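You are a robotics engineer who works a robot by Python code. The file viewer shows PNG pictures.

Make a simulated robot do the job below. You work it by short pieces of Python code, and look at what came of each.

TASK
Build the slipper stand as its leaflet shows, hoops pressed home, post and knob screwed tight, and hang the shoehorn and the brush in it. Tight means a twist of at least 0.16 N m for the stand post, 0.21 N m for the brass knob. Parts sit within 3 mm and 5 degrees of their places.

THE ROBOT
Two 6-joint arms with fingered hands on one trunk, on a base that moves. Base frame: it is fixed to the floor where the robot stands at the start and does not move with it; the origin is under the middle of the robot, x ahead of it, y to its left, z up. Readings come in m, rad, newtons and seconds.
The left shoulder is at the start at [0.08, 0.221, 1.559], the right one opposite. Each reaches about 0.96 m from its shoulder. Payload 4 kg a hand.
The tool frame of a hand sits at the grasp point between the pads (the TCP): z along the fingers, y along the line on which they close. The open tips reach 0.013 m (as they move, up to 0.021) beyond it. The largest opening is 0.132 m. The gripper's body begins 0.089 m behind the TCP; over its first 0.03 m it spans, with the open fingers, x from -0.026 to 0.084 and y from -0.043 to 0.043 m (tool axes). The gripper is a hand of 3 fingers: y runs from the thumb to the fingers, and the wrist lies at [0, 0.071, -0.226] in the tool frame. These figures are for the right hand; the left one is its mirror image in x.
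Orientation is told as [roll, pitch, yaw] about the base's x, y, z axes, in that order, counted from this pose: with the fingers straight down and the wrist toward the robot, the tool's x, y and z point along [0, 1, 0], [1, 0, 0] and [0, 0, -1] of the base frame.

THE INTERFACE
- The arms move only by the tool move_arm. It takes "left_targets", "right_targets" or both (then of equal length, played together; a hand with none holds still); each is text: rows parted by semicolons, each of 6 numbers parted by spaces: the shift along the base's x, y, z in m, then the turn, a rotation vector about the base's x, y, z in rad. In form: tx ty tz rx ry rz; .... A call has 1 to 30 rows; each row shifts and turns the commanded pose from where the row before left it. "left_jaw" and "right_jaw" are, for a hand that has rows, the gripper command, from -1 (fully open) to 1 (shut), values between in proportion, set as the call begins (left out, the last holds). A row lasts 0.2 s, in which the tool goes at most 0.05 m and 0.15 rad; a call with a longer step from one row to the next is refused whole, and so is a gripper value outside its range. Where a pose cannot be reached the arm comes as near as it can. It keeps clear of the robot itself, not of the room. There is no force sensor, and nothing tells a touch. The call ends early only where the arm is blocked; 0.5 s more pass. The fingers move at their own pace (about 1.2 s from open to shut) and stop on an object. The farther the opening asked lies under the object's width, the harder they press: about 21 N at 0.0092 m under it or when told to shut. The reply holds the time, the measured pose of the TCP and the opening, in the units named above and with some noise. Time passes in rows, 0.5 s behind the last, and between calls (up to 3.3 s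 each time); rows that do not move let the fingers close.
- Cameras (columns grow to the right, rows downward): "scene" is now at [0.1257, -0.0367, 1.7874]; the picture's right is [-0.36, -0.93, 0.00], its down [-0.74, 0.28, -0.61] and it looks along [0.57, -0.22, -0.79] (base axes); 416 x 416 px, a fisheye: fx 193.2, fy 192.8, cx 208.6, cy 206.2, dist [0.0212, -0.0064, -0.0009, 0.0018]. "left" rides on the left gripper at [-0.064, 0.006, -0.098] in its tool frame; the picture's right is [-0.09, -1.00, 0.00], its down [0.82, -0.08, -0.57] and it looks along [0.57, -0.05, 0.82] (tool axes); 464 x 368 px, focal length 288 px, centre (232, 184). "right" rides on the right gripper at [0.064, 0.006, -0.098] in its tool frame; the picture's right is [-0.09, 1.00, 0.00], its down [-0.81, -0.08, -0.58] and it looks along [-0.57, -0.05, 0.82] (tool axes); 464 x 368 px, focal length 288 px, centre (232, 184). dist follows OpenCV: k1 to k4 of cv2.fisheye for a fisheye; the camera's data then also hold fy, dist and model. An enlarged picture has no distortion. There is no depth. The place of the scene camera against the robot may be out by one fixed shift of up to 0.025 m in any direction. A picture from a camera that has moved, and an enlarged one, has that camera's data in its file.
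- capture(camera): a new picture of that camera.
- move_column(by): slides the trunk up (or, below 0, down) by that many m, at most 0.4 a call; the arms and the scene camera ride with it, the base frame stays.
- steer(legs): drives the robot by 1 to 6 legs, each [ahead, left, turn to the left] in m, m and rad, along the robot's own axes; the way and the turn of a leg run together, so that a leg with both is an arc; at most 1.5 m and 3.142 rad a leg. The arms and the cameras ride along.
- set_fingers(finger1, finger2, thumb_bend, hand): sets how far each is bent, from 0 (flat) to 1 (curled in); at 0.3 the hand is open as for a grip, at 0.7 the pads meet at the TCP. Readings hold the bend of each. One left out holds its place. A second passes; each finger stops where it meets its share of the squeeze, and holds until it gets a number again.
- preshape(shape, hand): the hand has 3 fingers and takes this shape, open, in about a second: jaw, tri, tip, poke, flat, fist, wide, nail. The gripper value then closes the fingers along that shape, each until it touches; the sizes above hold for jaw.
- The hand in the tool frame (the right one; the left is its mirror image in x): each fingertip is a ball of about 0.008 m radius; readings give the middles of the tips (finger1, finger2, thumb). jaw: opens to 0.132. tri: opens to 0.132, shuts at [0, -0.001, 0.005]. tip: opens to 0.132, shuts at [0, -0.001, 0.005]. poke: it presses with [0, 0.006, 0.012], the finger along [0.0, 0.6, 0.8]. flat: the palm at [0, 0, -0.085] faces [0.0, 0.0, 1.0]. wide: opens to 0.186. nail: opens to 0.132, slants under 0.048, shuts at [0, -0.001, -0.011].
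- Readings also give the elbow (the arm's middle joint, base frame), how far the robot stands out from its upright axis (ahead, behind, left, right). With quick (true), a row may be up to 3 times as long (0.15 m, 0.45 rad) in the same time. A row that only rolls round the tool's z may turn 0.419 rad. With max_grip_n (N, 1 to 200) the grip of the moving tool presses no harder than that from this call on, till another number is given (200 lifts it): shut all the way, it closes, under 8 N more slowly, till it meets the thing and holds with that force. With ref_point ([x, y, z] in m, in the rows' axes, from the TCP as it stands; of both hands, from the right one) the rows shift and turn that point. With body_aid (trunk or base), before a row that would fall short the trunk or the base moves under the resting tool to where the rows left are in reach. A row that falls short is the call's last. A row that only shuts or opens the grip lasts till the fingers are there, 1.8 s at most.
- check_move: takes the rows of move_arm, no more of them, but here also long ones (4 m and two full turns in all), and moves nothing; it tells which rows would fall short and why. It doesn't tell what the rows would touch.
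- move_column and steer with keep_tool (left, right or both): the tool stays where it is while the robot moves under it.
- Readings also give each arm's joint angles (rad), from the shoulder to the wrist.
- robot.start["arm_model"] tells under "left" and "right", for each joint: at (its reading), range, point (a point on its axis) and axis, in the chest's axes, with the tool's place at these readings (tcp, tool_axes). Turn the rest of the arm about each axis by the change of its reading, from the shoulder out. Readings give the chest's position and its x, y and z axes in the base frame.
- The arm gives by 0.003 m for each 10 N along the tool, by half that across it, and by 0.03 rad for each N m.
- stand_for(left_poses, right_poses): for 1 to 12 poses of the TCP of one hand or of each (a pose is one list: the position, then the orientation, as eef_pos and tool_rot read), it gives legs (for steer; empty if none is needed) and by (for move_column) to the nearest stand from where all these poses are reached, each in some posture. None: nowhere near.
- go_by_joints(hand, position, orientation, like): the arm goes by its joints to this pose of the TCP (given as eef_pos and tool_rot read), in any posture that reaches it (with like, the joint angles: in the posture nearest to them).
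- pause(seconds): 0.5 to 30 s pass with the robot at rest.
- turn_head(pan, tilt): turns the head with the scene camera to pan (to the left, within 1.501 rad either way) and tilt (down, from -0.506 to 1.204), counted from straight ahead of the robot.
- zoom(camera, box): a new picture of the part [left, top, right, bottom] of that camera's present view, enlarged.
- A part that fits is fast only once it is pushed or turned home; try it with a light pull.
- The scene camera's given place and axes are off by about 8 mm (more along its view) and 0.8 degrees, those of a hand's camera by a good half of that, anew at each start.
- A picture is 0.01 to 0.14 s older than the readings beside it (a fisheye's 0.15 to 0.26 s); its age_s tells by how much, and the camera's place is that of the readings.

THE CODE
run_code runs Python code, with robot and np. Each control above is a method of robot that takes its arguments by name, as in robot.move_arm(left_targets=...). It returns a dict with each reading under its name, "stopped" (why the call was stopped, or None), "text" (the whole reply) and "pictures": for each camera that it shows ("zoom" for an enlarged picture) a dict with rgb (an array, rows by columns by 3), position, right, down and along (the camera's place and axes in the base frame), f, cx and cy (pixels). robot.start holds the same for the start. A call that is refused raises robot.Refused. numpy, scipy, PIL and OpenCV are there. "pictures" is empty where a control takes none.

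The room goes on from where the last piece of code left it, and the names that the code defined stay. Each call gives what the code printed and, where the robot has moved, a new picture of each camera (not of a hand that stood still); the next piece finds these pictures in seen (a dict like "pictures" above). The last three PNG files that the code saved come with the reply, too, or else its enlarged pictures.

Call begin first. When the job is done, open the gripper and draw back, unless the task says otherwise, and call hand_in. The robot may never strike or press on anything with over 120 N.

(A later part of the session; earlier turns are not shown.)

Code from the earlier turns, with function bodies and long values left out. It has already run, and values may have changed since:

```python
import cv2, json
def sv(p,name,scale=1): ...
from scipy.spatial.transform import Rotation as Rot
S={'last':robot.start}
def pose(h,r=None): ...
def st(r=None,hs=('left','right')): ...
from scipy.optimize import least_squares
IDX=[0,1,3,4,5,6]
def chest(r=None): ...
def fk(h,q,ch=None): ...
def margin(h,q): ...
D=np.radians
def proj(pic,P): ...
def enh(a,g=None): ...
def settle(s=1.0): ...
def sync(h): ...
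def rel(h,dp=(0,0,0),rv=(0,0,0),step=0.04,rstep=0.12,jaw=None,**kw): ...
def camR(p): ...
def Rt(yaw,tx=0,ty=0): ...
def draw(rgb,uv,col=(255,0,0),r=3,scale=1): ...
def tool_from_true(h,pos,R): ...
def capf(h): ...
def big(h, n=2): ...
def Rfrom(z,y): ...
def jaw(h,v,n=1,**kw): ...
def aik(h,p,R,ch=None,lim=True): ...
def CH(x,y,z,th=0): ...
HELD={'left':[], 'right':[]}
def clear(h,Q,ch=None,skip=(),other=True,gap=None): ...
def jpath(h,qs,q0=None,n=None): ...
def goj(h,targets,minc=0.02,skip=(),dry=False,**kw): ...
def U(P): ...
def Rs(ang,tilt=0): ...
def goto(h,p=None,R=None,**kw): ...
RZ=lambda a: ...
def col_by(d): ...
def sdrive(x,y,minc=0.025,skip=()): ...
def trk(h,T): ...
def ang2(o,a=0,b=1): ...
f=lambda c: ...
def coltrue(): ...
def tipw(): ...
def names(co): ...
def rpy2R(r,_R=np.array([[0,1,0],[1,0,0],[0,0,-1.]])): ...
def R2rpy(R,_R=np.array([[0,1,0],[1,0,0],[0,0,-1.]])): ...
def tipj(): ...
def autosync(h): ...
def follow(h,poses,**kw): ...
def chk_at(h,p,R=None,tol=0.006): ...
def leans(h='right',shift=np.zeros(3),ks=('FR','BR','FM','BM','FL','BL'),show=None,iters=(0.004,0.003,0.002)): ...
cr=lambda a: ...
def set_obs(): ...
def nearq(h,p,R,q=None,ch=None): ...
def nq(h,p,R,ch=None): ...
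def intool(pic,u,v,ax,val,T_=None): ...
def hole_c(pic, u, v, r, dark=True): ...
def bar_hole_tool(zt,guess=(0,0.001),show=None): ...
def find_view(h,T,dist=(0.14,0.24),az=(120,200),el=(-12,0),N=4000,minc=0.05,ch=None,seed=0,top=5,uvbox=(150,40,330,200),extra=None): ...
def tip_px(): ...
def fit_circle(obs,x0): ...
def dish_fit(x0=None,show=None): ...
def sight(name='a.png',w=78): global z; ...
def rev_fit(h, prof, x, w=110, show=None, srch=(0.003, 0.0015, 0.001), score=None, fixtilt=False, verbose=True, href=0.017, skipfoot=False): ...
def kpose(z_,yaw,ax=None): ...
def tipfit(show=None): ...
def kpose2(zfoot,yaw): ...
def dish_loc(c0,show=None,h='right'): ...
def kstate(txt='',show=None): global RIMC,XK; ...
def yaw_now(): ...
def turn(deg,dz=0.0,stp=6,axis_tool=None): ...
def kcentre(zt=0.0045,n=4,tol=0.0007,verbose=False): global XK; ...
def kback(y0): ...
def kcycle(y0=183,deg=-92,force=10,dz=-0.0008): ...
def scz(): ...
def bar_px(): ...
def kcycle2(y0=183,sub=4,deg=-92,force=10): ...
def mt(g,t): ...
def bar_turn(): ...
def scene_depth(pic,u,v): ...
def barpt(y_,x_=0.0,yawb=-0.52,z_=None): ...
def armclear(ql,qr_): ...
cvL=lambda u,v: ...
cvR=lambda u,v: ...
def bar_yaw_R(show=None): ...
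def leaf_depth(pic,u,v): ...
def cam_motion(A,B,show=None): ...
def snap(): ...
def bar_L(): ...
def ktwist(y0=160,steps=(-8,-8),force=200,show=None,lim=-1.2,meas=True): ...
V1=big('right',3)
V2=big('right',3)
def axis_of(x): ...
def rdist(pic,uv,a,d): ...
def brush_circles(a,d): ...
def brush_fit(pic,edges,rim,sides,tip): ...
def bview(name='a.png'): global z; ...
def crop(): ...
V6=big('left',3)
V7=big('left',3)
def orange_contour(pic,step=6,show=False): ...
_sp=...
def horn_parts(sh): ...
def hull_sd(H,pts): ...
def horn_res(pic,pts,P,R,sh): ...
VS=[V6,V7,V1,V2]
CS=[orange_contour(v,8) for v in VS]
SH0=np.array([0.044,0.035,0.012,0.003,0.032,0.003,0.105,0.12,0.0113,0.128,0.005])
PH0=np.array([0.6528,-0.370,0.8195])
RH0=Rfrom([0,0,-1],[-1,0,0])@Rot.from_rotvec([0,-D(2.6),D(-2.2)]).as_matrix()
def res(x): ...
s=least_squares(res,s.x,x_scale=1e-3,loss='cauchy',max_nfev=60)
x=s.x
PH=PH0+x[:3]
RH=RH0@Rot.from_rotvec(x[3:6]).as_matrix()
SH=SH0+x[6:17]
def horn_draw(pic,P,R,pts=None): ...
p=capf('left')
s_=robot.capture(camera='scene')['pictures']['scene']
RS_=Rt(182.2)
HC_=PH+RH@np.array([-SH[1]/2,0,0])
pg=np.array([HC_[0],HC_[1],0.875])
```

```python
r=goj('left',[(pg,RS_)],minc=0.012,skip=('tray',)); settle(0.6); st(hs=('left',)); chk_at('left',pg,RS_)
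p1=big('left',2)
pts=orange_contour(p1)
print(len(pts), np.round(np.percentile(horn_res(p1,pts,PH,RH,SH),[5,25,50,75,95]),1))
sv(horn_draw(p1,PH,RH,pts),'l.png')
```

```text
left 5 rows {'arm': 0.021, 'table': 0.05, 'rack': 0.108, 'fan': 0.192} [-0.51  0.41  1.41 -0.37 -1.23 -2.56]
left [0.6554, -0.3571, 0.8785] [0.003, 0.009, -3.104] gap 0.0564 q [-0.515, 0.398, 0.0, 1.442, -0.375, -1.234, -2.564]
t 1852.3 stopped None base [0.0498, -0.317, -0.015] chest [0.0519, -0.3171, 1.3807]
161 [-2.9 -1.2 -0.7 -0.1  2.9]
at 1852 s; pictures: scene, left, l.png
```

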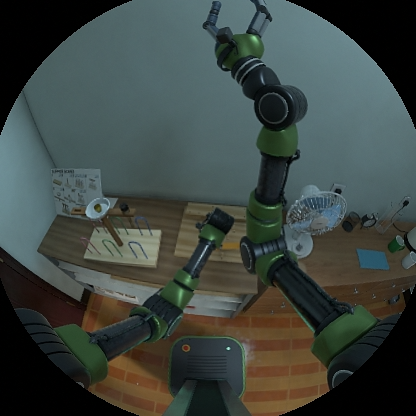

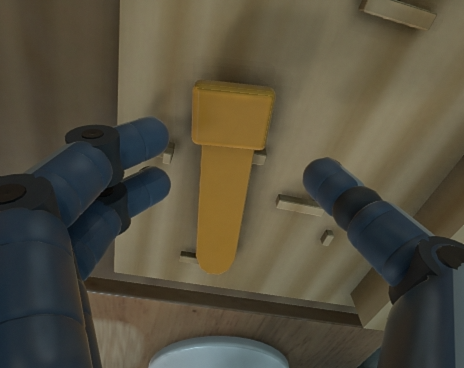

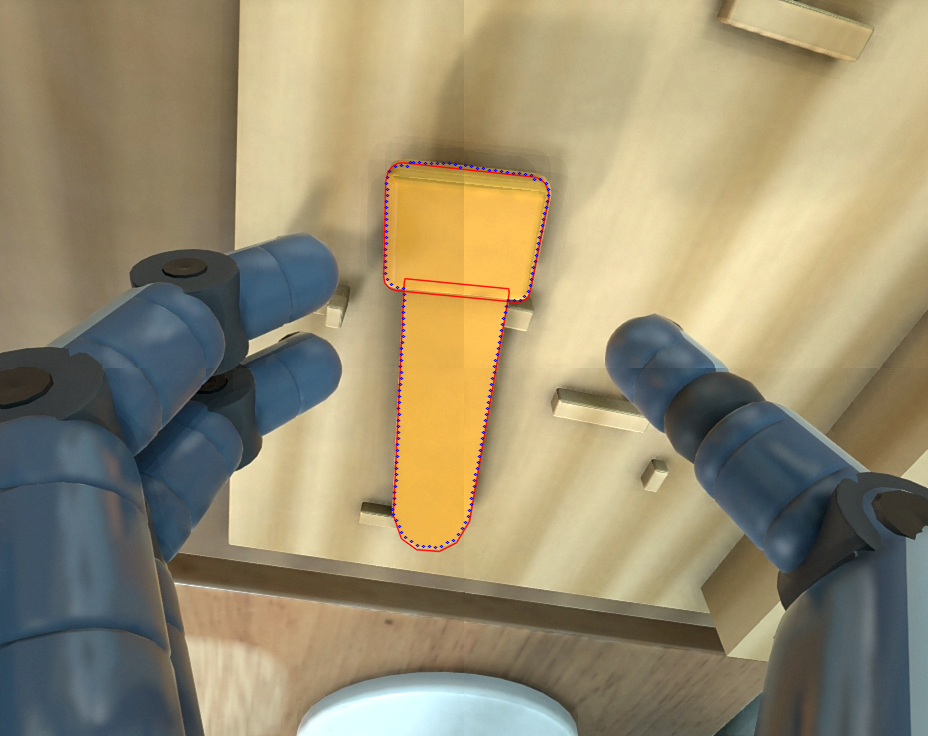

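```python
from scipy.optimize import least_squares
def horn_fit(views,P,R,sp=0.004,sr=0.05,fix=None):
    def f(x):
        P_=P+x[:3]; R_=Rot.from_rotvec(x[3:]).as_matrix()@R
        out=[horn_res(pic,pts,P_,R_,SH)*(575/pic['f']) for pic,pts in views]
        return np.concatenate(out+[x[:3]/sp,x[3:]/sr])
    s=least_squares(f,np.zeros(6),loss='soft_l1',f_scale=1.0,x_scale=[1e-3]*3+[1e-2]*3)
    return P+s.x[:3],Rot.from_rotvec(s.x[3:]).as_matrix()@R,np.median(np.abs(s.fun))
v1=(p1,pts)
goto('left',[HC_[0],HC_[1],0.848],RS_); settle(0.6); st(hs=('left',))
p2=big('left',2); v2=(p2,orange_contour(p2))
P2,R2,e=horn_fit([v1,v2],PH,RH); print(P2,np.round(R2,3),e)
pm,Rm=pose('left'); print('head centre in tool',np.round(Rm.T@(P2+R2@[-SH[1]/2,0,0]-pm)*1000,1))
print([k for k in S['last'].keys()])
im=horn_draw(p2,P2,R2,v2[1])
sv(im,'l.png')
```

```text
left [0.6526, -0.354, 0.8467] [0.0, -0.005, -3.105] gap 0.0564 q [-0.511, 0.386, 0.0, 1.375, -0.377, -1.169, -2.541]
t 1853.7 stopped None base [0.0498, -0.317, -0.015] chest [0.0518, -0.317, 1.3807]
[ 0.655  -0.3731  0.8207] [[ 0.035 -0.999  0.011]
 [-0.999 -0.034  0.039]
 [-0.039 -0.012 -0.999]] 0.568307048790167
head centre in tool [ 1.3 -1.9 25.3]
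['stopped', 'text', 'time', 'left_eef_pos', 'left_tool_rot', 'left_finger_gap', 'left_shape', 'left_bend', 'left_fingertips', 'left_joint angles', 'left_elbow', 'right_eef_pos', 'right_tool_rot', 'right_finger_gap', 'right_shape', 'right_bend', 'right_fingertips', 'right_joint angles', 'right_elbow', 'trunk travel left (down, up)', 'robot x, y, heading', 'stands out', 'chest position', 'chest axes', 'head pan, tilt', 'pictures']
at 1854 s; pictures: scene, left, l.png
```

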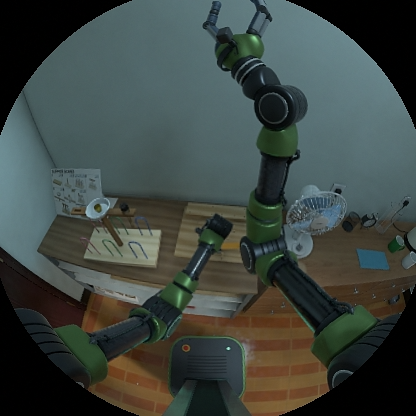

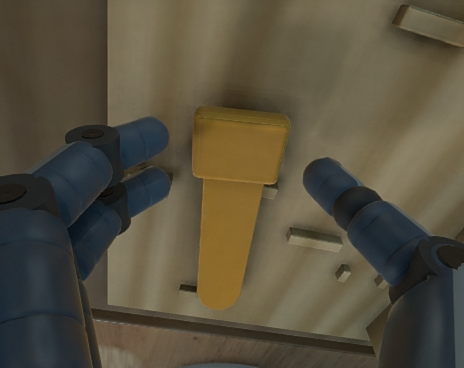

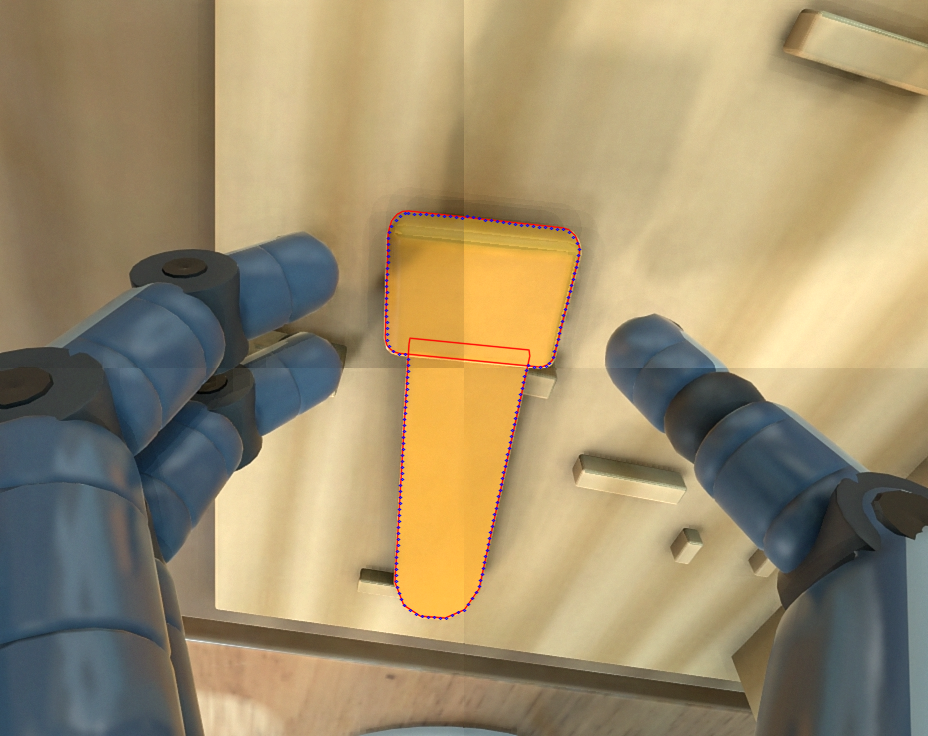

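```python
ft=np.array(S['last']['left_fingertips']); print(ft, S['last']['left_bend'], S['last']['left_shape'])
pm,Rm=pose('left')
ftt=ft if np.abs(ft).max()<0.2 else (ft-pm)@Rm
print(np.round(ftt*1000,1))
ftw=pm+ftt@Rm.T
im=enh(p2['rgb'])
for P in ftw:
    d=(P-p2['position'])@p2['along']; im=draw(im,proj(p2,P),r=0.008/d*p2['f'])
sv(im,'l.png')
print('tips in horn frame',np.round((ftw-P2)@R2*1000,1))
```

```text
[[-0.0119  0.0361  0.0052]
 [ 0.0117  0.0355  0.005 ]
 [ 0.0004 -0.0368  0.0042]] [0.53, 0.53, 0.53] jaw
[[-11.9  36.1   5.2]
 [ 11.7  35.5   5. ]
 [  0.4 -36.8   4.2]]
tips in horn frame [[-31.8  37.7 -20.2]
 [ -8.2  37.  -21.3]
 [-19.7 -35.3 -20.5]]
at 1854 s; pictures: l.png
```

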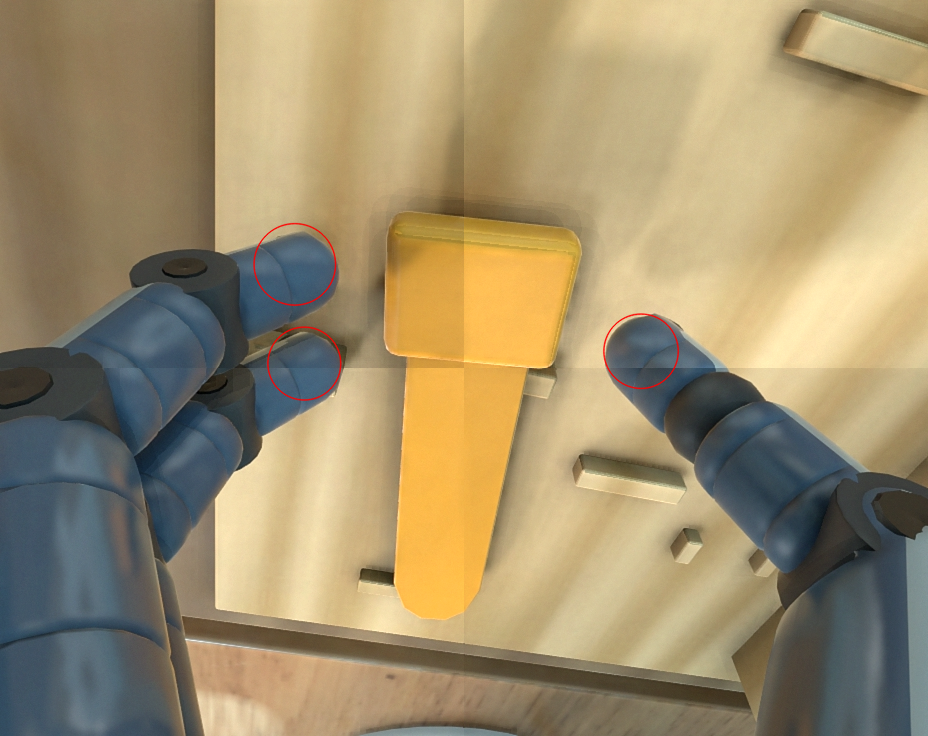

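```python
print(S['last']['trunk travel left (down, up)'])
tgt=pm+R2@np.array([0.0003,-0.001,0.0208]); print(tgt)
goto('left',tgt,RS_,step=0.006); settle(0.6); st(hs=('left',))
p3=big('left',2); v3=(p3,orange_contour(p3))
def tips_w(h):
    pm,Rm=pose(h); return pm+np.array(S['last'][h+'_fingertips'])@Rm.T
P3,R3,e=horn_fit([v3],P2,R2,sp=0.002,sr=0.01); print(P3,np.round(R3,3),e)
print('tips in horn frame (single view)',np.round((tips_w('left')-P3)@R3*1000,1))
print('tips in horn frame (prior)',np.round((tips_w('left')-P2)@R2*1000,1))
sv(horn_draw(p3,P3,R3,v3[1]),'l.png')
```

```text
[-0.633, 0.207]
[ 0.6538 -0.3535  0.8259]
left [0.6513, -0.3507, 0.8225] [0.0, -0.005, -3.105] gap 0.0564 q [-0.506, 0.375, 0.0, 1.321, -0.386, -1.108, -2.519]
t 1855.6 stopped None base [0.0498, -0.317, -0.015] chest [0.0517, -0.317, 1.3807]
[ 0.6538 -0.3716  0.8206] [[ 0.035 -0.999  0.006]
 [-0.999 -0.035  0.036]
 [-0.036 -0.008 -0.999]] 0.34455809257498604
tips in horn frame (single view) [[-32.7  37.9   4. ]
 [ -9.1  37.3   3. ]
 [-20.5 -35.    3.5]]
tips in horn frame (prior) [[-34.2  39.1   4. ]
 [-10.6  38.5   2.9]
 [-22.1 -33.8   3.8]]
at 1856 s; pictures: scene, left, l.png
```

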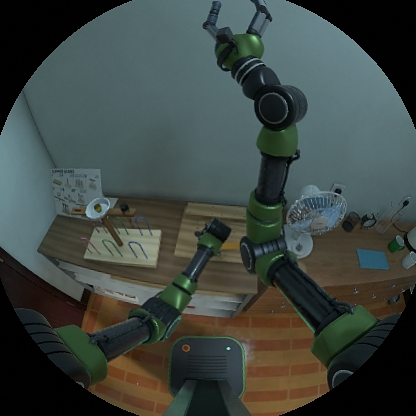

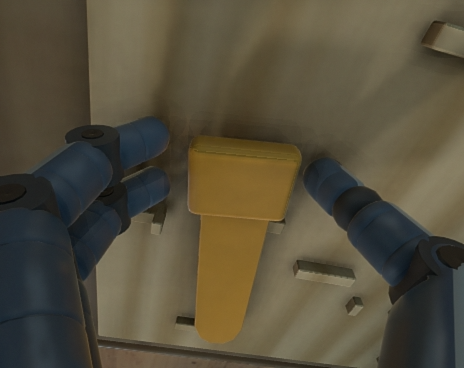

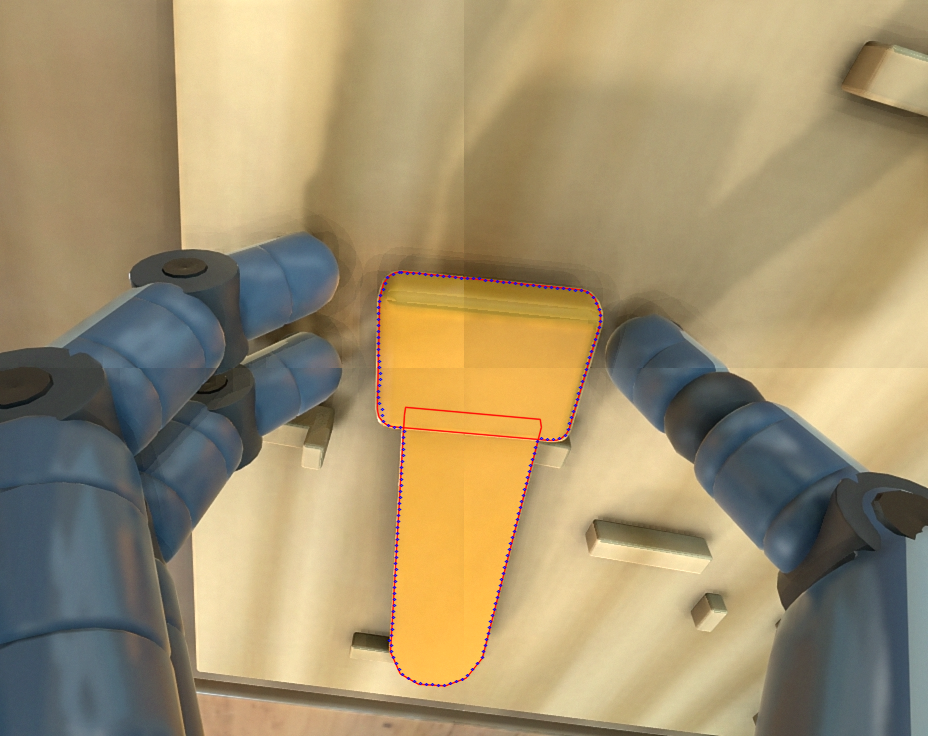

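```python
sync('left')
rel('left',R3@np.array([0.0015,-0.0013,-0.003])); settle(0.6); st(hs=('left',))
p3=big('left',2); v3=(p3,orange_contour(p3))
P3,R3,e=horn_fit([v3],P3,R2,sp=0.002,sr=0.01); print(P3,np.round(R3,3),e)
print('tips in horn frame (single view)',np.round((tips_w('left')-P3)@R3*1000,1))
print('tips in horn frame (prior)',np.round((tips_w('left')-P2)@R2*1000,1))
sv(horn_draw(p3,P3,R3,v3[1]),'l.png')
```

```text
left [0.6538, -0.3515, 0.8273] [0.0, -0.003, -3.105] gap 0.0564 q [-0.506, 0.382, 0.0, 1.321, -0.384, -1.115, -2.522]
t 1856.8 stopped None base [0.0498, -0.317, -0.015] chest [0.0517, -0.317, 1.3807]
[ 0.6538 -0.373   0.8192] [[ 0.034 -0.999  0.007]
 [-0.999 -0.034  0.037]
 [-0.037 -0.009 -0.999]] 0.3646347377607859
tips in horn frame (single view) [[-33.4  35.4  -2.1]
 [ -9.8  34.7  -3.2]
 [-21.2 -37.5  -2.7]]
tips in horn frame (prior) [[-33.5  36.6  -0.7]
 [ -9.9  35.9  -1.8]
 [-21.4 -36.3  -1. ]]
at 1857 s; pictures: scene, left, l.png
```

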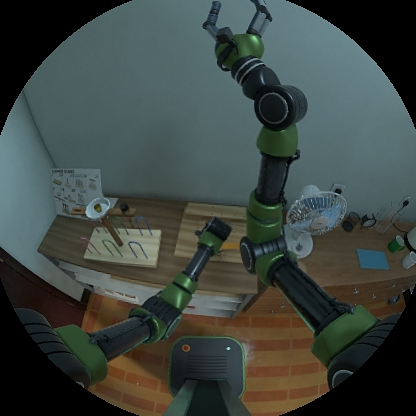

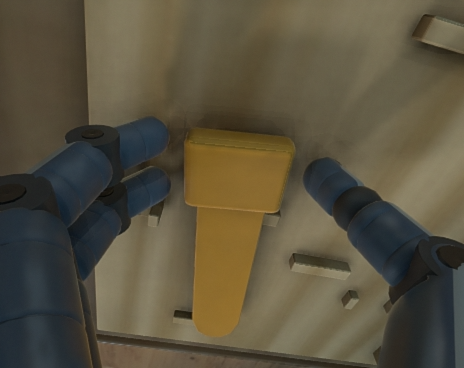

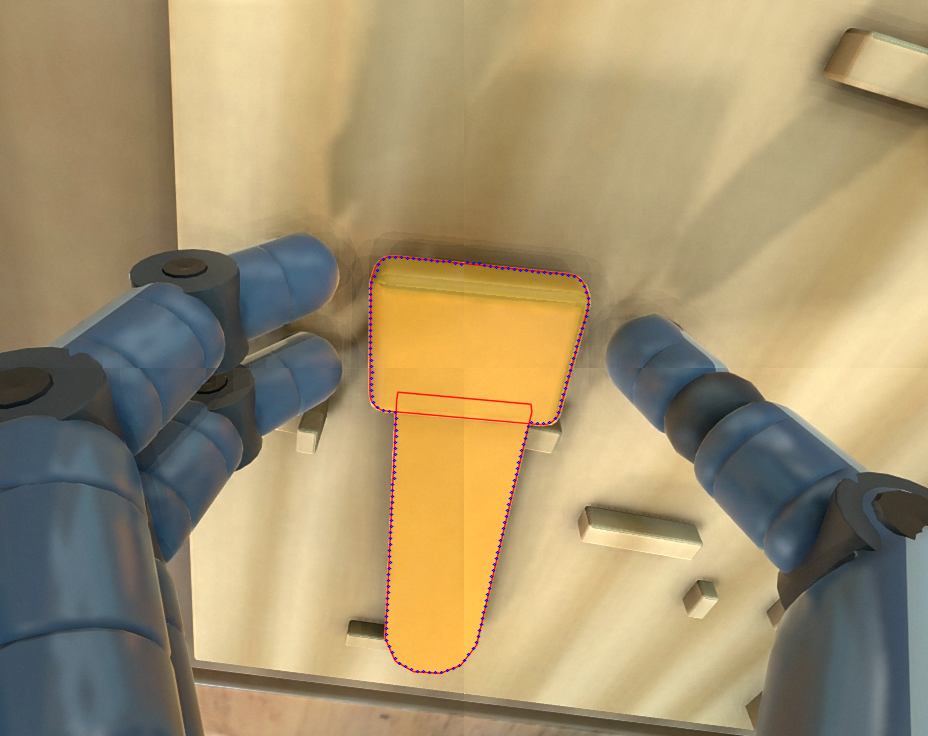

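```python
rel('left',R3@np.array([0.0022,0.0003,0.0])); settle(0.6); st(hs=('left',))
def hchk():
    global P3,R3,p3,v3
    p3=big('left',2); v3=(p3,orange_contour(p3))
    P3,R3,e=horn_fit([v3],P3,R2,sp=0.003,sr=0.01); print(P3,e)
    print('tips in horn frame (single view)',np.round((tips_w('left')-P3)@R3*1000,1).tolist())
    print('tips in horn frame (prior)',np.round((tips_w('left')-P2)@R2*1000,1).tolist())
    sv(horn_draw(p3,P3,R3,v3[1]),'l.png')
hchk()
```

```text
left [0.6536, -0.3534, 0.8272] [0.0, -0.003, -3.105] gap 0.0564 q [-0.51, 0.384, 0.0, 1.318, -0.386, -1.115, -2.519]
t 1857.9 stopped None base [0.0498, -0.317, -0.015] chest [0.0518, -0.317, 1.3807]
[ 0.653  -0.3724  0.8196] 0.3493094095925985
tips in horn frame (single view) [[-30.9, 34.8, -1.7], [-7.3, 34.2, -2.8], [-18.7, -38.1, -2.3]]
tips in horn frame (prior) [[-31.6, 36.9, -0.7], [-8.0, 36.2, -1.8], [-19.5, -36.1, -1.0]]
at 1858 s; pictures: scene, l.png
```

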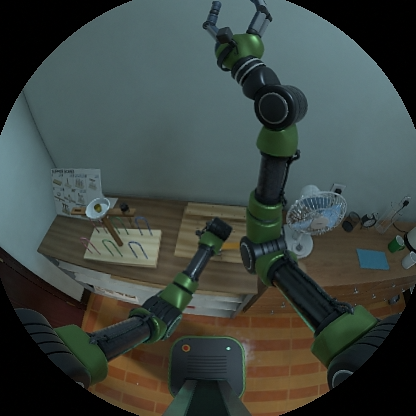

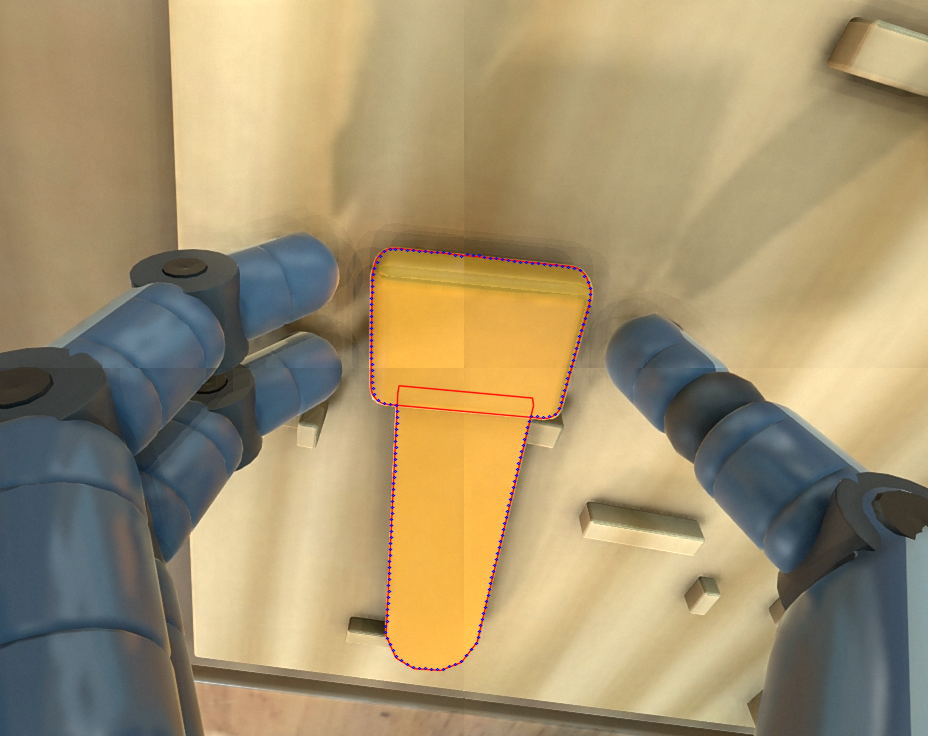

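```python
col_by(-0.002); st(hs=('left',))
hchk()
r=jaw('left',1,n=1,max_grip_n=6); settle(0.6); st(hs=('left',))
print(S['last']['left_fingertips'],S['last']['left_bend'])
hchk()
```

```text
left [0.653, -0.3538, 0.8246] [0.0, -0.003, -3.105] gap 0.0564 q [-0.51, 0.386, 0.0, 1.312, -0.387, -1.112, -2.517]
t 1859.0 stopped None base [0.0498, -0.317, -0.015] chest [0.0517, -0.317, 1.3807]
[ 0.6544 -0.3725  0.8206] 0.3647999391699801
tips in horn frame (single view) [[-30.5, 36.9, 1.8], [-6.9, 36.2, 0.8], [-18.4, -36.0, 1.3]]
tips in horn frame (prior) [[-31.1, 37.5, 1.9], [-7.6, 36.9, 0.8], [-19.0, -35.4, 1.6]]
left [0.653, -0.3537, 0.8245] [0.0, -0.005, -3.105] gap 0.0415 q [-0.51, 0.384, 0.0, 1.312, -0.387, -1.11, -2.517]
t 1860.8 stopped None base [0.0498, -0.317, -0.015] chest [0.0518, -0.317, 1.3807]
[[-0.0118, 0.0292, 0.0054], [0.0118, 0.0281, 0.005], [-0.0002, -0.0289, 0.0042]] [0.58, 0.58, 0.57]
[ 0.6543 -0.3727  0.8205] 0.3631952013075238
tips in horn frame (single view) [[-30.8, 29.9, 1.8], [-7.2, 28.8, 0.7], [-19.2, -28.2, 1.4]]
tips in horn frame (prior) [[-31.1, 30.6, 2.3], [-7.6, 29.5, 1.0], [-19.7, -27.5, 1.6]]
at 1861 s; pictures: scene, left, l.png
```

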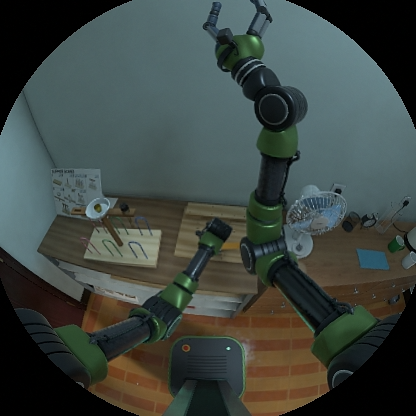

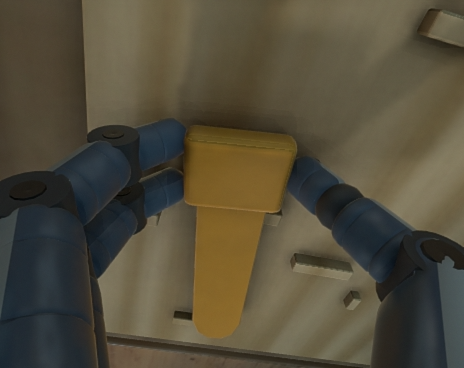

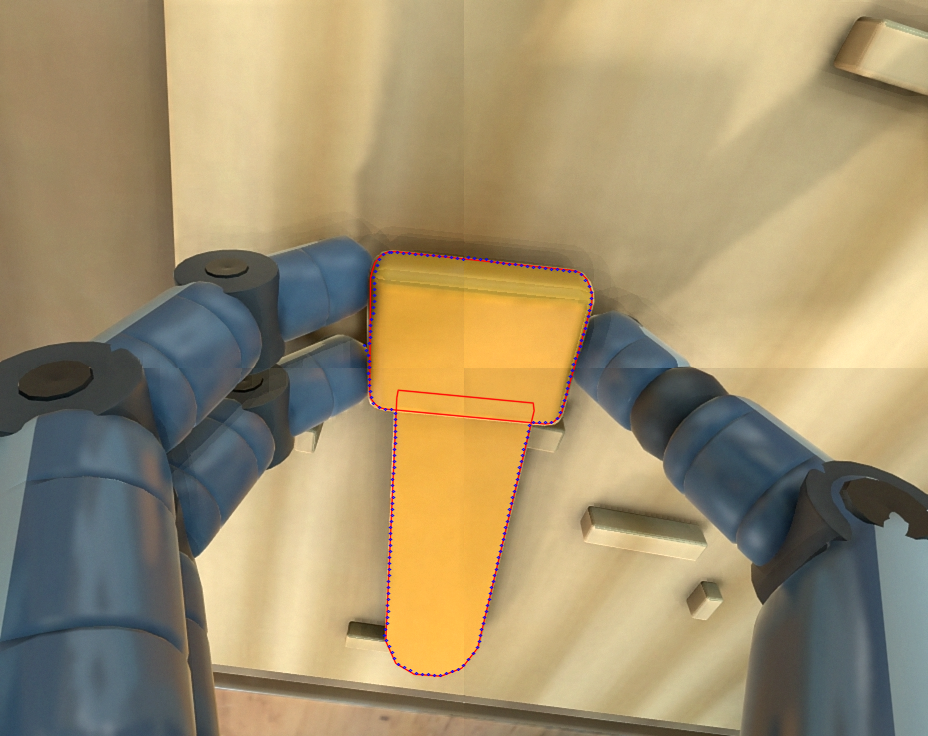

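```python
jaw('left',1,n=2,max_grip_n=10); settle(0.5)
def horn_in_tool(show='l.png',n=2):
    global HT,p3,v3
    p3=big('left',n); v3=(p3,orange_contour(p3))
    pt,Rtl=tool_from_true('left',p3['position'],camR(p3))
    P,R,e=horn_fit([v3],pt+Rtl@HT[0],Rtl@HT[1],sp=0.003,sr=0.05)
    HT=(Rtl.T@(P-pt),Rtl.T@R)
    print('in tool',np.round(HT[0]*1000,1),'rot',np.round(np.degrees(Rot.from_matrix(HT[1]).as_rotvec()),2),'tip',np.round((HT[0]+HT[1]@[SH[9],0,0])*1000,1),'e',round(e,2),'gap',S['last']['left_finger_gap'])
    if show: sv(horn_draw(p3,P,R,v3[1]),show)
    return P,R
pm,Rm=pose('left'); HT=(Rm.T@(P3-pm),Rm.T@R3)
horn_in_tool()
col_by(0.008); st(hs=('left',))
horn_in_tool()
```

```text
in tool [18.9  0.1  6.3] rot [ 1.08 -1.99  0.03] tip [146.5   0.2  10.7] e 0.36 gap 0.0403
left [0.6547, -0.3548, 0.8337] [0.0, -0.003, -3.105] gap 0.0403 q [-0.51, 0.384, 0.0, 1.325, -0.386, -1.121, -2.52]
t 1863.8 stopped None base [0.0498, -0.317, -0.015] chest [0.0516, -0.319, 1.3859]
in tool [19.2  0.   6.8] rot [ 0.69 -2.58  0.08] tip [146.7   0.2  12.6] e 0.47 gap 0.0403
at 1864 s; pictures: scene, right, left, l.png
```

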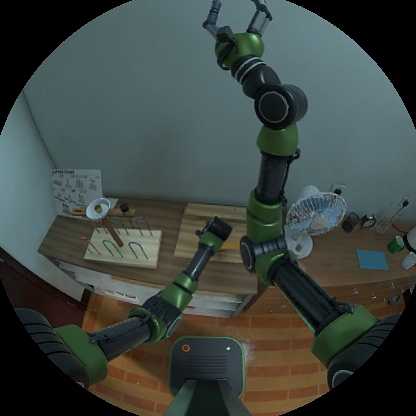

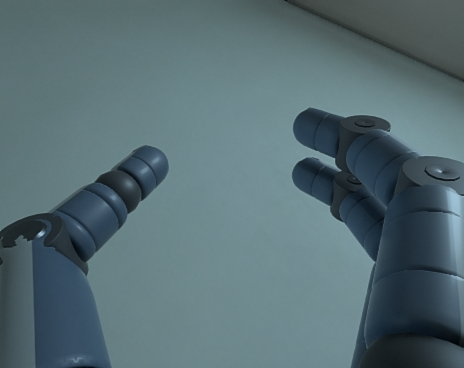

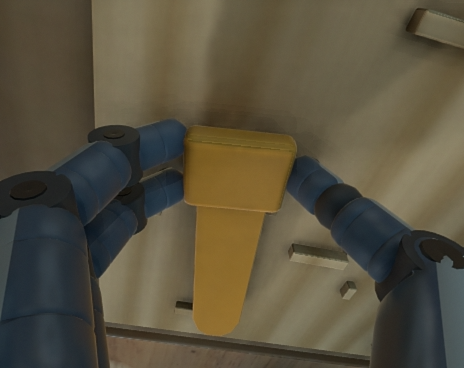

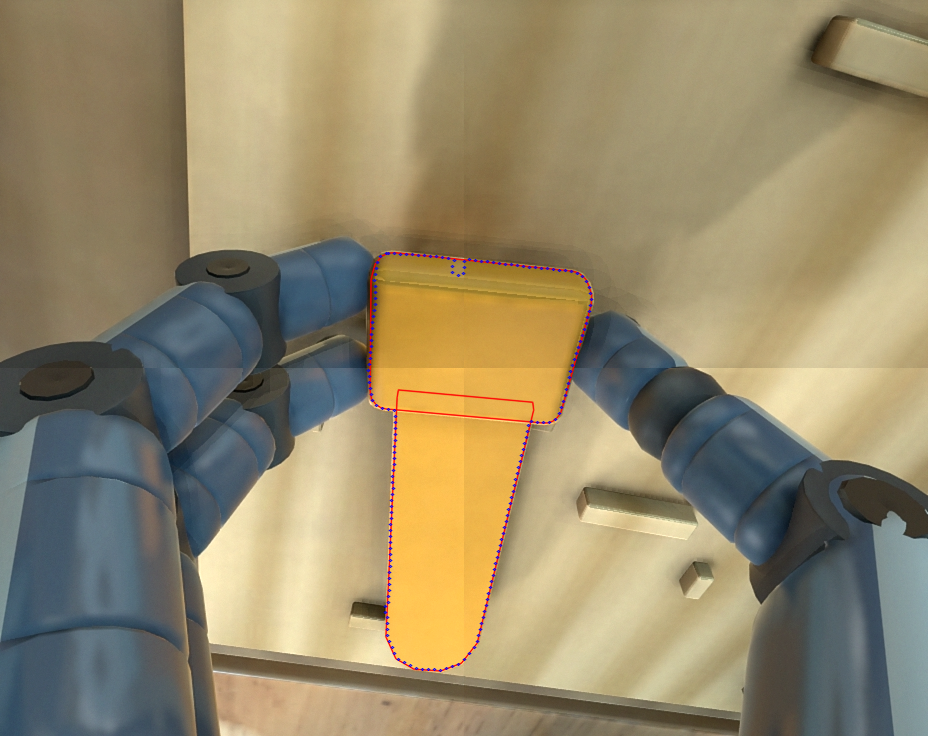

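```python
col_by(0.03); horn_in_tool()
col_by(1.582-chest()[0][2]); st(); horn_in_tool()
HELD['left']=[(tuple(HT[0]+HT[1]@np.array([s_,0,0])),0.018) for s_ in (-0.02,0.01,0.04,0.07,0.095,0.115)]
RH_level=Rs(0,0)@RZ(np.pi); print(np.round(RH_level,2))
for base in [(0.05,-0.317),(0,0),(0,0.1),(0,0.05),(0.03,0.1)]:
    for z in (1.26,1.10):
        chh=CH(base[0],base[1],1.582 if z>1.2 else 1.425)
        p_=np.array([0.635,0.22+ (base[1]-0.1 if base[1]<-0.1 else 0),z])
        print(base,z,[np.round(q[IDX],2).tolist() for q in aik('left',p_,RH_level,chh)])
```

```text
in tool [19.5  0.   6.6] rot [-1.52 -2.76 -0.01] tip [147.    0.1  12.8] e 0.71 gap 0.0403
left [0.6543, -0.3536, 1.0322] [0.0, -0.005, -3.105] gap 0.0403 q [-0.51, 0.384, 0.0, 1.323, -0.386, -1.121, -2.52]
right [0.6407, -0.3635, 1.897] [2.795, -0.27, -2.048] gap 0.0542 q [-0.265, 0.895, 0.0, 2.119, 0.578, -0.908, 0.311]
t 1868.7 stopped None base [0.0498, -0.317, -0.015] chest [0.0522, -0.3177, 1.5846]
in tool [20.9 -0.2  8.7] rot [ 0.67 -2.36  0.25] tip [148.4   0.3  14. ] e 1.03 gap 0.0403
[[ 0.  0.  1.]
 [-0.  1.  0.]
 [-1. -0.  0.]]
(0.05, -0.317) 1.26 [[-0.11, -0.26, 2.08, 1.2, -0.63, 0.44], [-0.11, -0.26, 2.08, -1.94, 0.63, -2.7]]
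(0.05, -0.317) 1.1 [[-0.11, -0.26, 2.08, 1.22, -0.63, 0.43], [-0.11, -0.26, 2.08, -1.92, 0.63, -2.71]]
(0, 0) 1.26 [[0.21, -0.11, 1.95, 1.36, -0.93, 0.34], [0.21, -0.11, 1.95, -1.78, 0.93, -2.8]]
(0, 0) 1.1 [[0.21, -0.11, 1.94, 1.37, -0.93, 0.33], [0.21, -0.11, 1.94, -1.77, 0.93, -2.81]]
(0, 0.1) 1.26 [[-0.1, -0.13, 1.96, 1.2, -0.65, 0.45], [-0.1, -0.13, 1.96, -1.94, 0.65, -2.69]]
(0, 0.1) 1.1 [[-0.1, -0.13, 1.96, 1.21, -0.65, 0.44], [-0.1, -0.13, 1.96, -1.93, 0.65, -2.7]]
(0, 0.05) 1.26 [[0.06, -0.13, 1.97, 1.29, -0.79, 0.38], [0.06, -0.13, 1.97, -1.85, 0.79, -2.76]]
(0, 0.05) 1.1 [[0.06, -0.13, 1.96, 1.3, -0.79, 0.37], [0.06, -0.13, 1.96, -1.84, 0.79, -2.77]]
(0.03, 0.1) 1.26 [[-0.1, -0.21, 2.04, 1.2, -0.64, 0.45], [-0.1, -0.21, 2.04, -1.94, 0.64, -2.69]]
(0.03, 0.1) 1.1 [[-0.1, -0.21, 2.03, 1.21, -0.64, 0.44], [-0.1, -0.21, 2.03, -1.93, 0.64, -2.71]]
at 1869 s; pictures: scene, right, left, l.png
```

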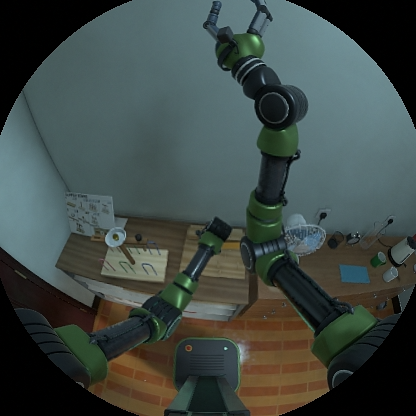

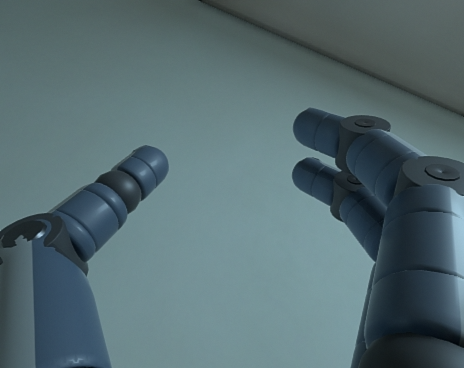

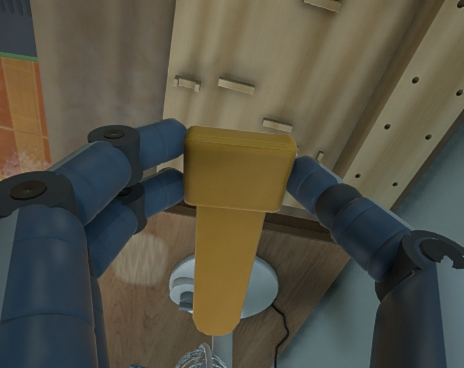

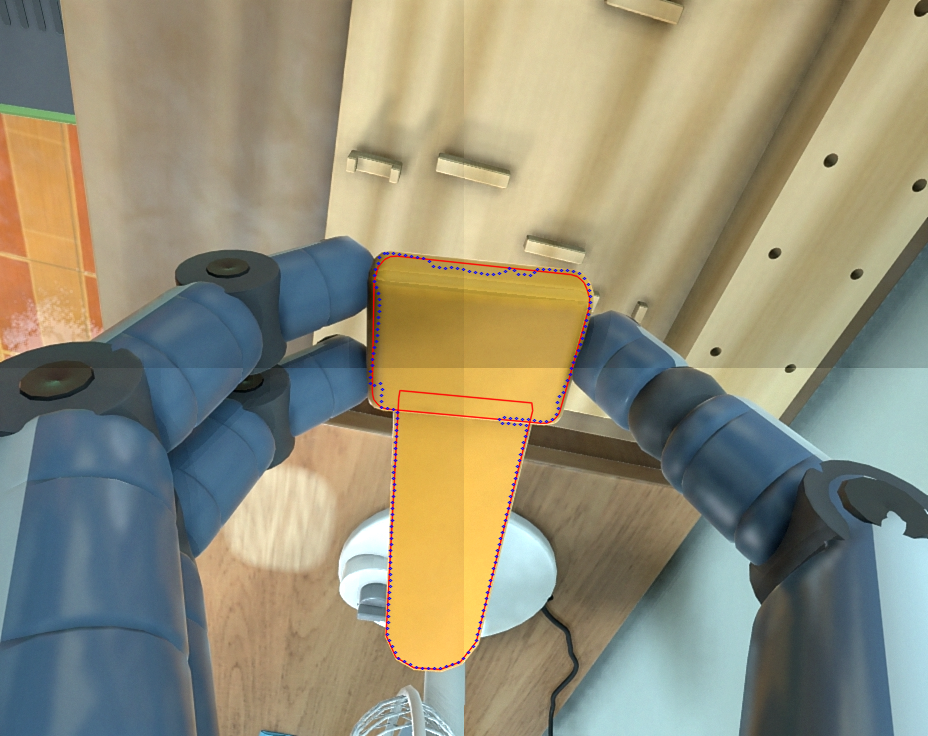

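```python
HT=(np.array([0.0192,0,0.0068]),Rot.from_rotvec(np.radians([0.9,-2.6,0.08])).as_matrix())
HELD['left']=[(tuple(HT[0]+HT[1]@np.array([s_,0,0])),0.018) for s_ in (-0.02,0.01,0.04,0.07,0.095,0.115)]
pT=np.array([0.66,-0.20,1.31]); qT=nq('left',pT,RH_level); print(np.round(qT,2),margin('left',qT))
Q=jpath('left',[qT])
for q in Q[::2]:
    p_,R_=fk('left',q); print(np.round(p_,3),'z',np.round(R_[:,2],2),'blade',np.round(R_[:,0],2),clear('left',[q]))
```

```text
[-0.1  -0.16  0.    2.14  1.03 -0.7   0.66] 0.4235263852217357
[ 0.651 -0.353  1.034] z [-0. -0. -1.] blade [ 0.04 -1.    0.  ] {'arm': 0.079, 'fan': 0.117, 'tray': 0.165, 'table': 0.202}
[ 0.648 -0.37   1.036] z [ 0.   -0.18 -0.98] blade [ 0.16 -0.97  0.18] {'arm': 0.087, 'fan': 0.103, 'tray': 0.172, 'table': 0.209}
[ 0.648 -0.387  1.044] z [ 0.02 -0.35 -0.94] blade [ 0.28 -0.9   0.34] {'arm': 0.095, 'fan': 0.096, 'tray': 0.18, 'table': 0.217}
[ 0.649 -0.401  1.056] z [ 0.06 -0.5  -0.86] blade [ 0.4  -0.78  0.48] {'fan': 0.097, 'arm': 0.103, 'tray': 0.192, 'wall': 0.203}
[ 0.651 -0.413  1.072] z [ 0.11 -0.64 -0.76] blade [ 0.5  -0.63  0.6 ] {'fan': 0.106, 'arm': 0.109, 'wall': 0.187, 'tray': 0.209}
[ 0.655 -0.421  1.092] z [ 0.17 -0.75 -0.64] blade [ 0.59 -0.45  0.68] {'arm': 0.114, 'fan': 0.122, 'wall': 0.172, 'tray': 0.23}
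[ 0.66  -0.425  1.115] z [ 0.24 -0.83 -0.51] blade [ 0.66 -0.25  0.71] {'arm': 0.12, 'fan': 0.146, 'wall': 0.159, 'brush': 0.231}
[ 0.666 -0.425  1.14 ] z [ 0.32 -0.87 -0.37] blade [ 0.71 -0.04  0.71] {'arm': 0.126, 'wall': 0.149, 'fan': 0.169, 'brush': 0.223}
[ 0.672 -0.419  1.165] z [ 0.4  -0.89 -0.23] blade [0.74 0.17 0.65] {'arm': 0.132, 'wall': 0.142, 'fan': 0.174, 'brush': 0.216}
[ 0.678 -0.409  1.19 ] z [ 0.49 -0.87 -0.09] blade [0.75 0.36 0.56] {'wall': 0.138, 'arm': 0.138, 'fan': 0.185, 'brush': 0.21}
[ 0.683 -0.395  1.215] z [ 0.57 -0.82  0.03] blade [0.73 0.52 0.43] {'wall': 0.137, 'arm': 0.144, 'fan': 0.203, 'brush': 0.205}
[ 0.687 -0.378  1.237] z [ 0.65 -0.75  0.13] blade [0.7  0.66 0.27] {'wall': 0.14, 'arm': 0.15, 'brush': 0.201, 'bar': 0.209}
[ 0.691 -0.357  1.257] z [ 0.72 -0.66  0.21] blade [0.66 0.75 0.09] {'arm': 0.142, 'wall': 0.146, 'brush': 0.198, 'bar': 0.208}
[ 0.693 -0.335  1.273] z [ 0.79 -0.55  0.27] blade [ 0.6  0.8 -0.1] {'arm': 0.132, 'wall': 0.154, 'brush': 0.197, 'bar': 0.208}
[ 0.693 -0.311  1.287] z [ 0.85 -0.44  0.3 ] blade [ 0.52  0.8  -0.3 ] {'arm': 0.128, 'wall': 0.165, 'brush': 0.197, 'bar': 0.209}
[ 0.692 -0.288  1.297] z [ 0.89 -0.33  0.3 ] blade [ 0.44  0.75 -0.49] {'arm': 0.129, 'wall': 0.179, 'brush': 0.199, 'bar': 0.211}
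[ 0.689 -0.265  1.304] z [ 0.93 -0.23  0.27] blade [ 0.36  0.66 -0.66] {'arm': 0.136, 'brush': 0.182, 'bar': 0.187, 'wall': 0.194}
[ 0.684 -0.244  1.308] z [ 0.96 -0.14  0.23] blade [ 0.27  0.54 -0.8 ] {'arm': 0.147, 'brush': 0.164, 'bar': 0.167, 'wall': 0.211}
[ 0.678 -0.226  1.31 ] z [ 0.98 -0.07  0.16] blade [ 0.18  0.38 -0.91] {'brush': 0.154, 'bar': 0.154, 'arm': 0.162, 'dish': 0.223}
[ 0.67  -0.211  1.31 ] z [ 1.   -0.02  0.08] blade [ 0.09  0.19 -0.98] {'bar': 0.15, 'brush': 0.152, 'arm': 0.172, 'hoopBR': 0.227}
[ 0.66 -0.2   1.31] z [ 1. -0.  0.] blade [ 0.  0. -1.] {'bar': 0.156, 'brush': 0.161, 'arm': 0.171, 'hoopBR': 0.233}
at 1869 s; pictures: none, as the robot has not moved
```

```python
r=goj('left',[qT],minc=0.05); settle(0.7); st(hs=('left',)); chk_at('left',pT,RH_level,tol=0.012)
HT0=HT
horn_in_tool()
```

```text
left 41 rows {'arm': 0.083, 'fan': 0.095, 'wall': 0.137, 'bar': 0.15} [-0.1  -0.16  2.14  1.03 -0.7   0.66]
left [0.6582, -0.1992, 1.3098] [-1.571, -0.003, 1.571] gap 0.0406 q [-0.096, -0.169, 0.0, 2.154, 1.028, -0.707, 0.665]
t 1879.2 stopped None base [0.0498, -0.317, -0.015] chest [0.0513, -0.3166, 1.585]
in tool [22.3  0.1  7.9] rot [13.6  -3.12 -0.02] tip [149.7  -0.7  14.8] e 2.63 gap 0.0406
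at 1879 s; pictures: scene, left, l.png
```

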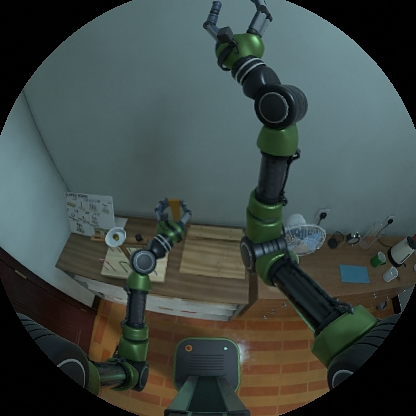

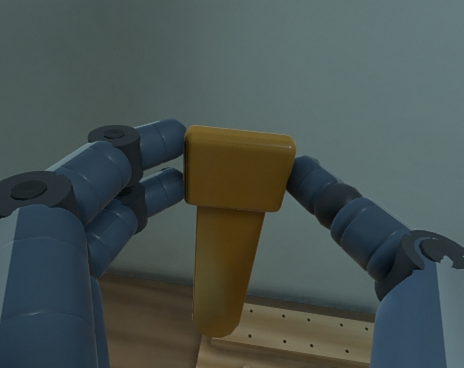

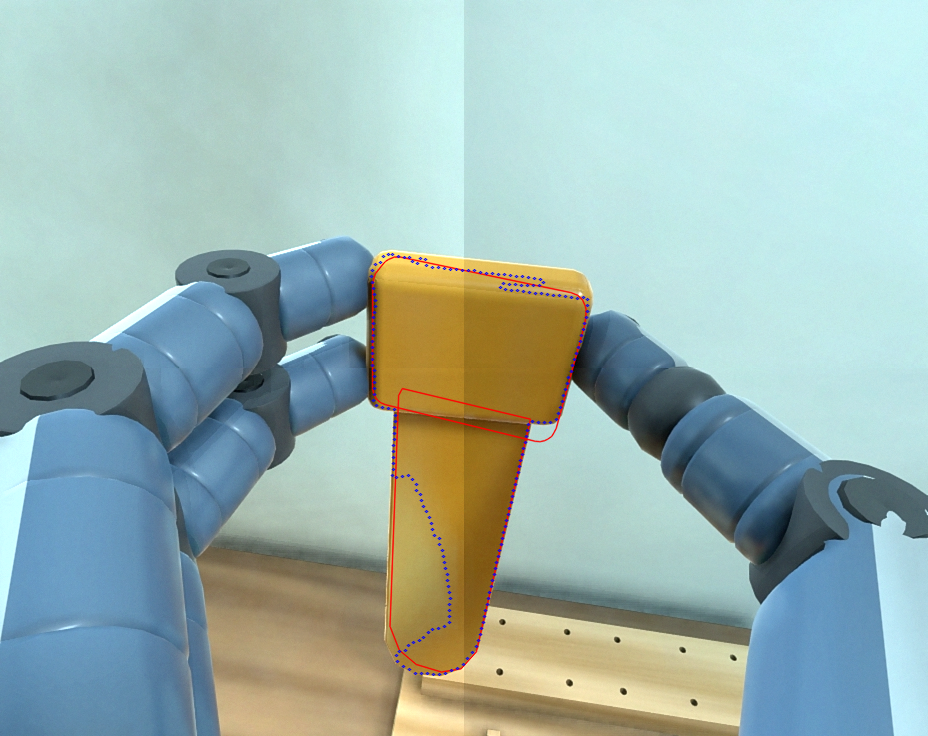

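```python
HT=(np.array([0.0189,0.0001,0.0063]),Rot.from_rotvec(np.radians([1.0,-2.05,0.04])).as_matrix())
def horn_now(pic):
    pt,Rtl=tool_from_true('left',pic['position'],camR(pic)); return pt+Rtl@HT[0],Rtl@HT[1]
print(sdrive(0.03,0.10,minc=0.025)); settle(0.6); st()
pp=big('left',2); P,R=horn_now(pp); sv(horn_draw(pp,P,R),'l.png'); print(P,P+R@[SH[9],0,0])
```

```text
sim {'l:brush': 0.042, 'l:knob': 0.05, 'l:dish': 0.056, 'l:post': 0.062}
True
left [0.64, 0.2181, 1.3102] [-1.569, 0.0, 1.565] gap 0.0407 q [-0.094, -0.168, 0.0, 2.154, 1.03, -0.709, 0.667]
right [0.619, 0.0559, 1.8986] [2.794, -0.268, -2.053] gap 0.0542 q [-0.265, 0.895, 0.0, 2.115, 0.579, -0.906, 0.309]
t 1883.9 stopped None base [0.0277, 0.1022, -0.016] chest [0.0303, 0.1044, 1.5842]
[0.647  0.2189 1.2919] [0.6514 0.2191 1.1643]
at 1884 s; pictures: scene, right, left, l.png
```

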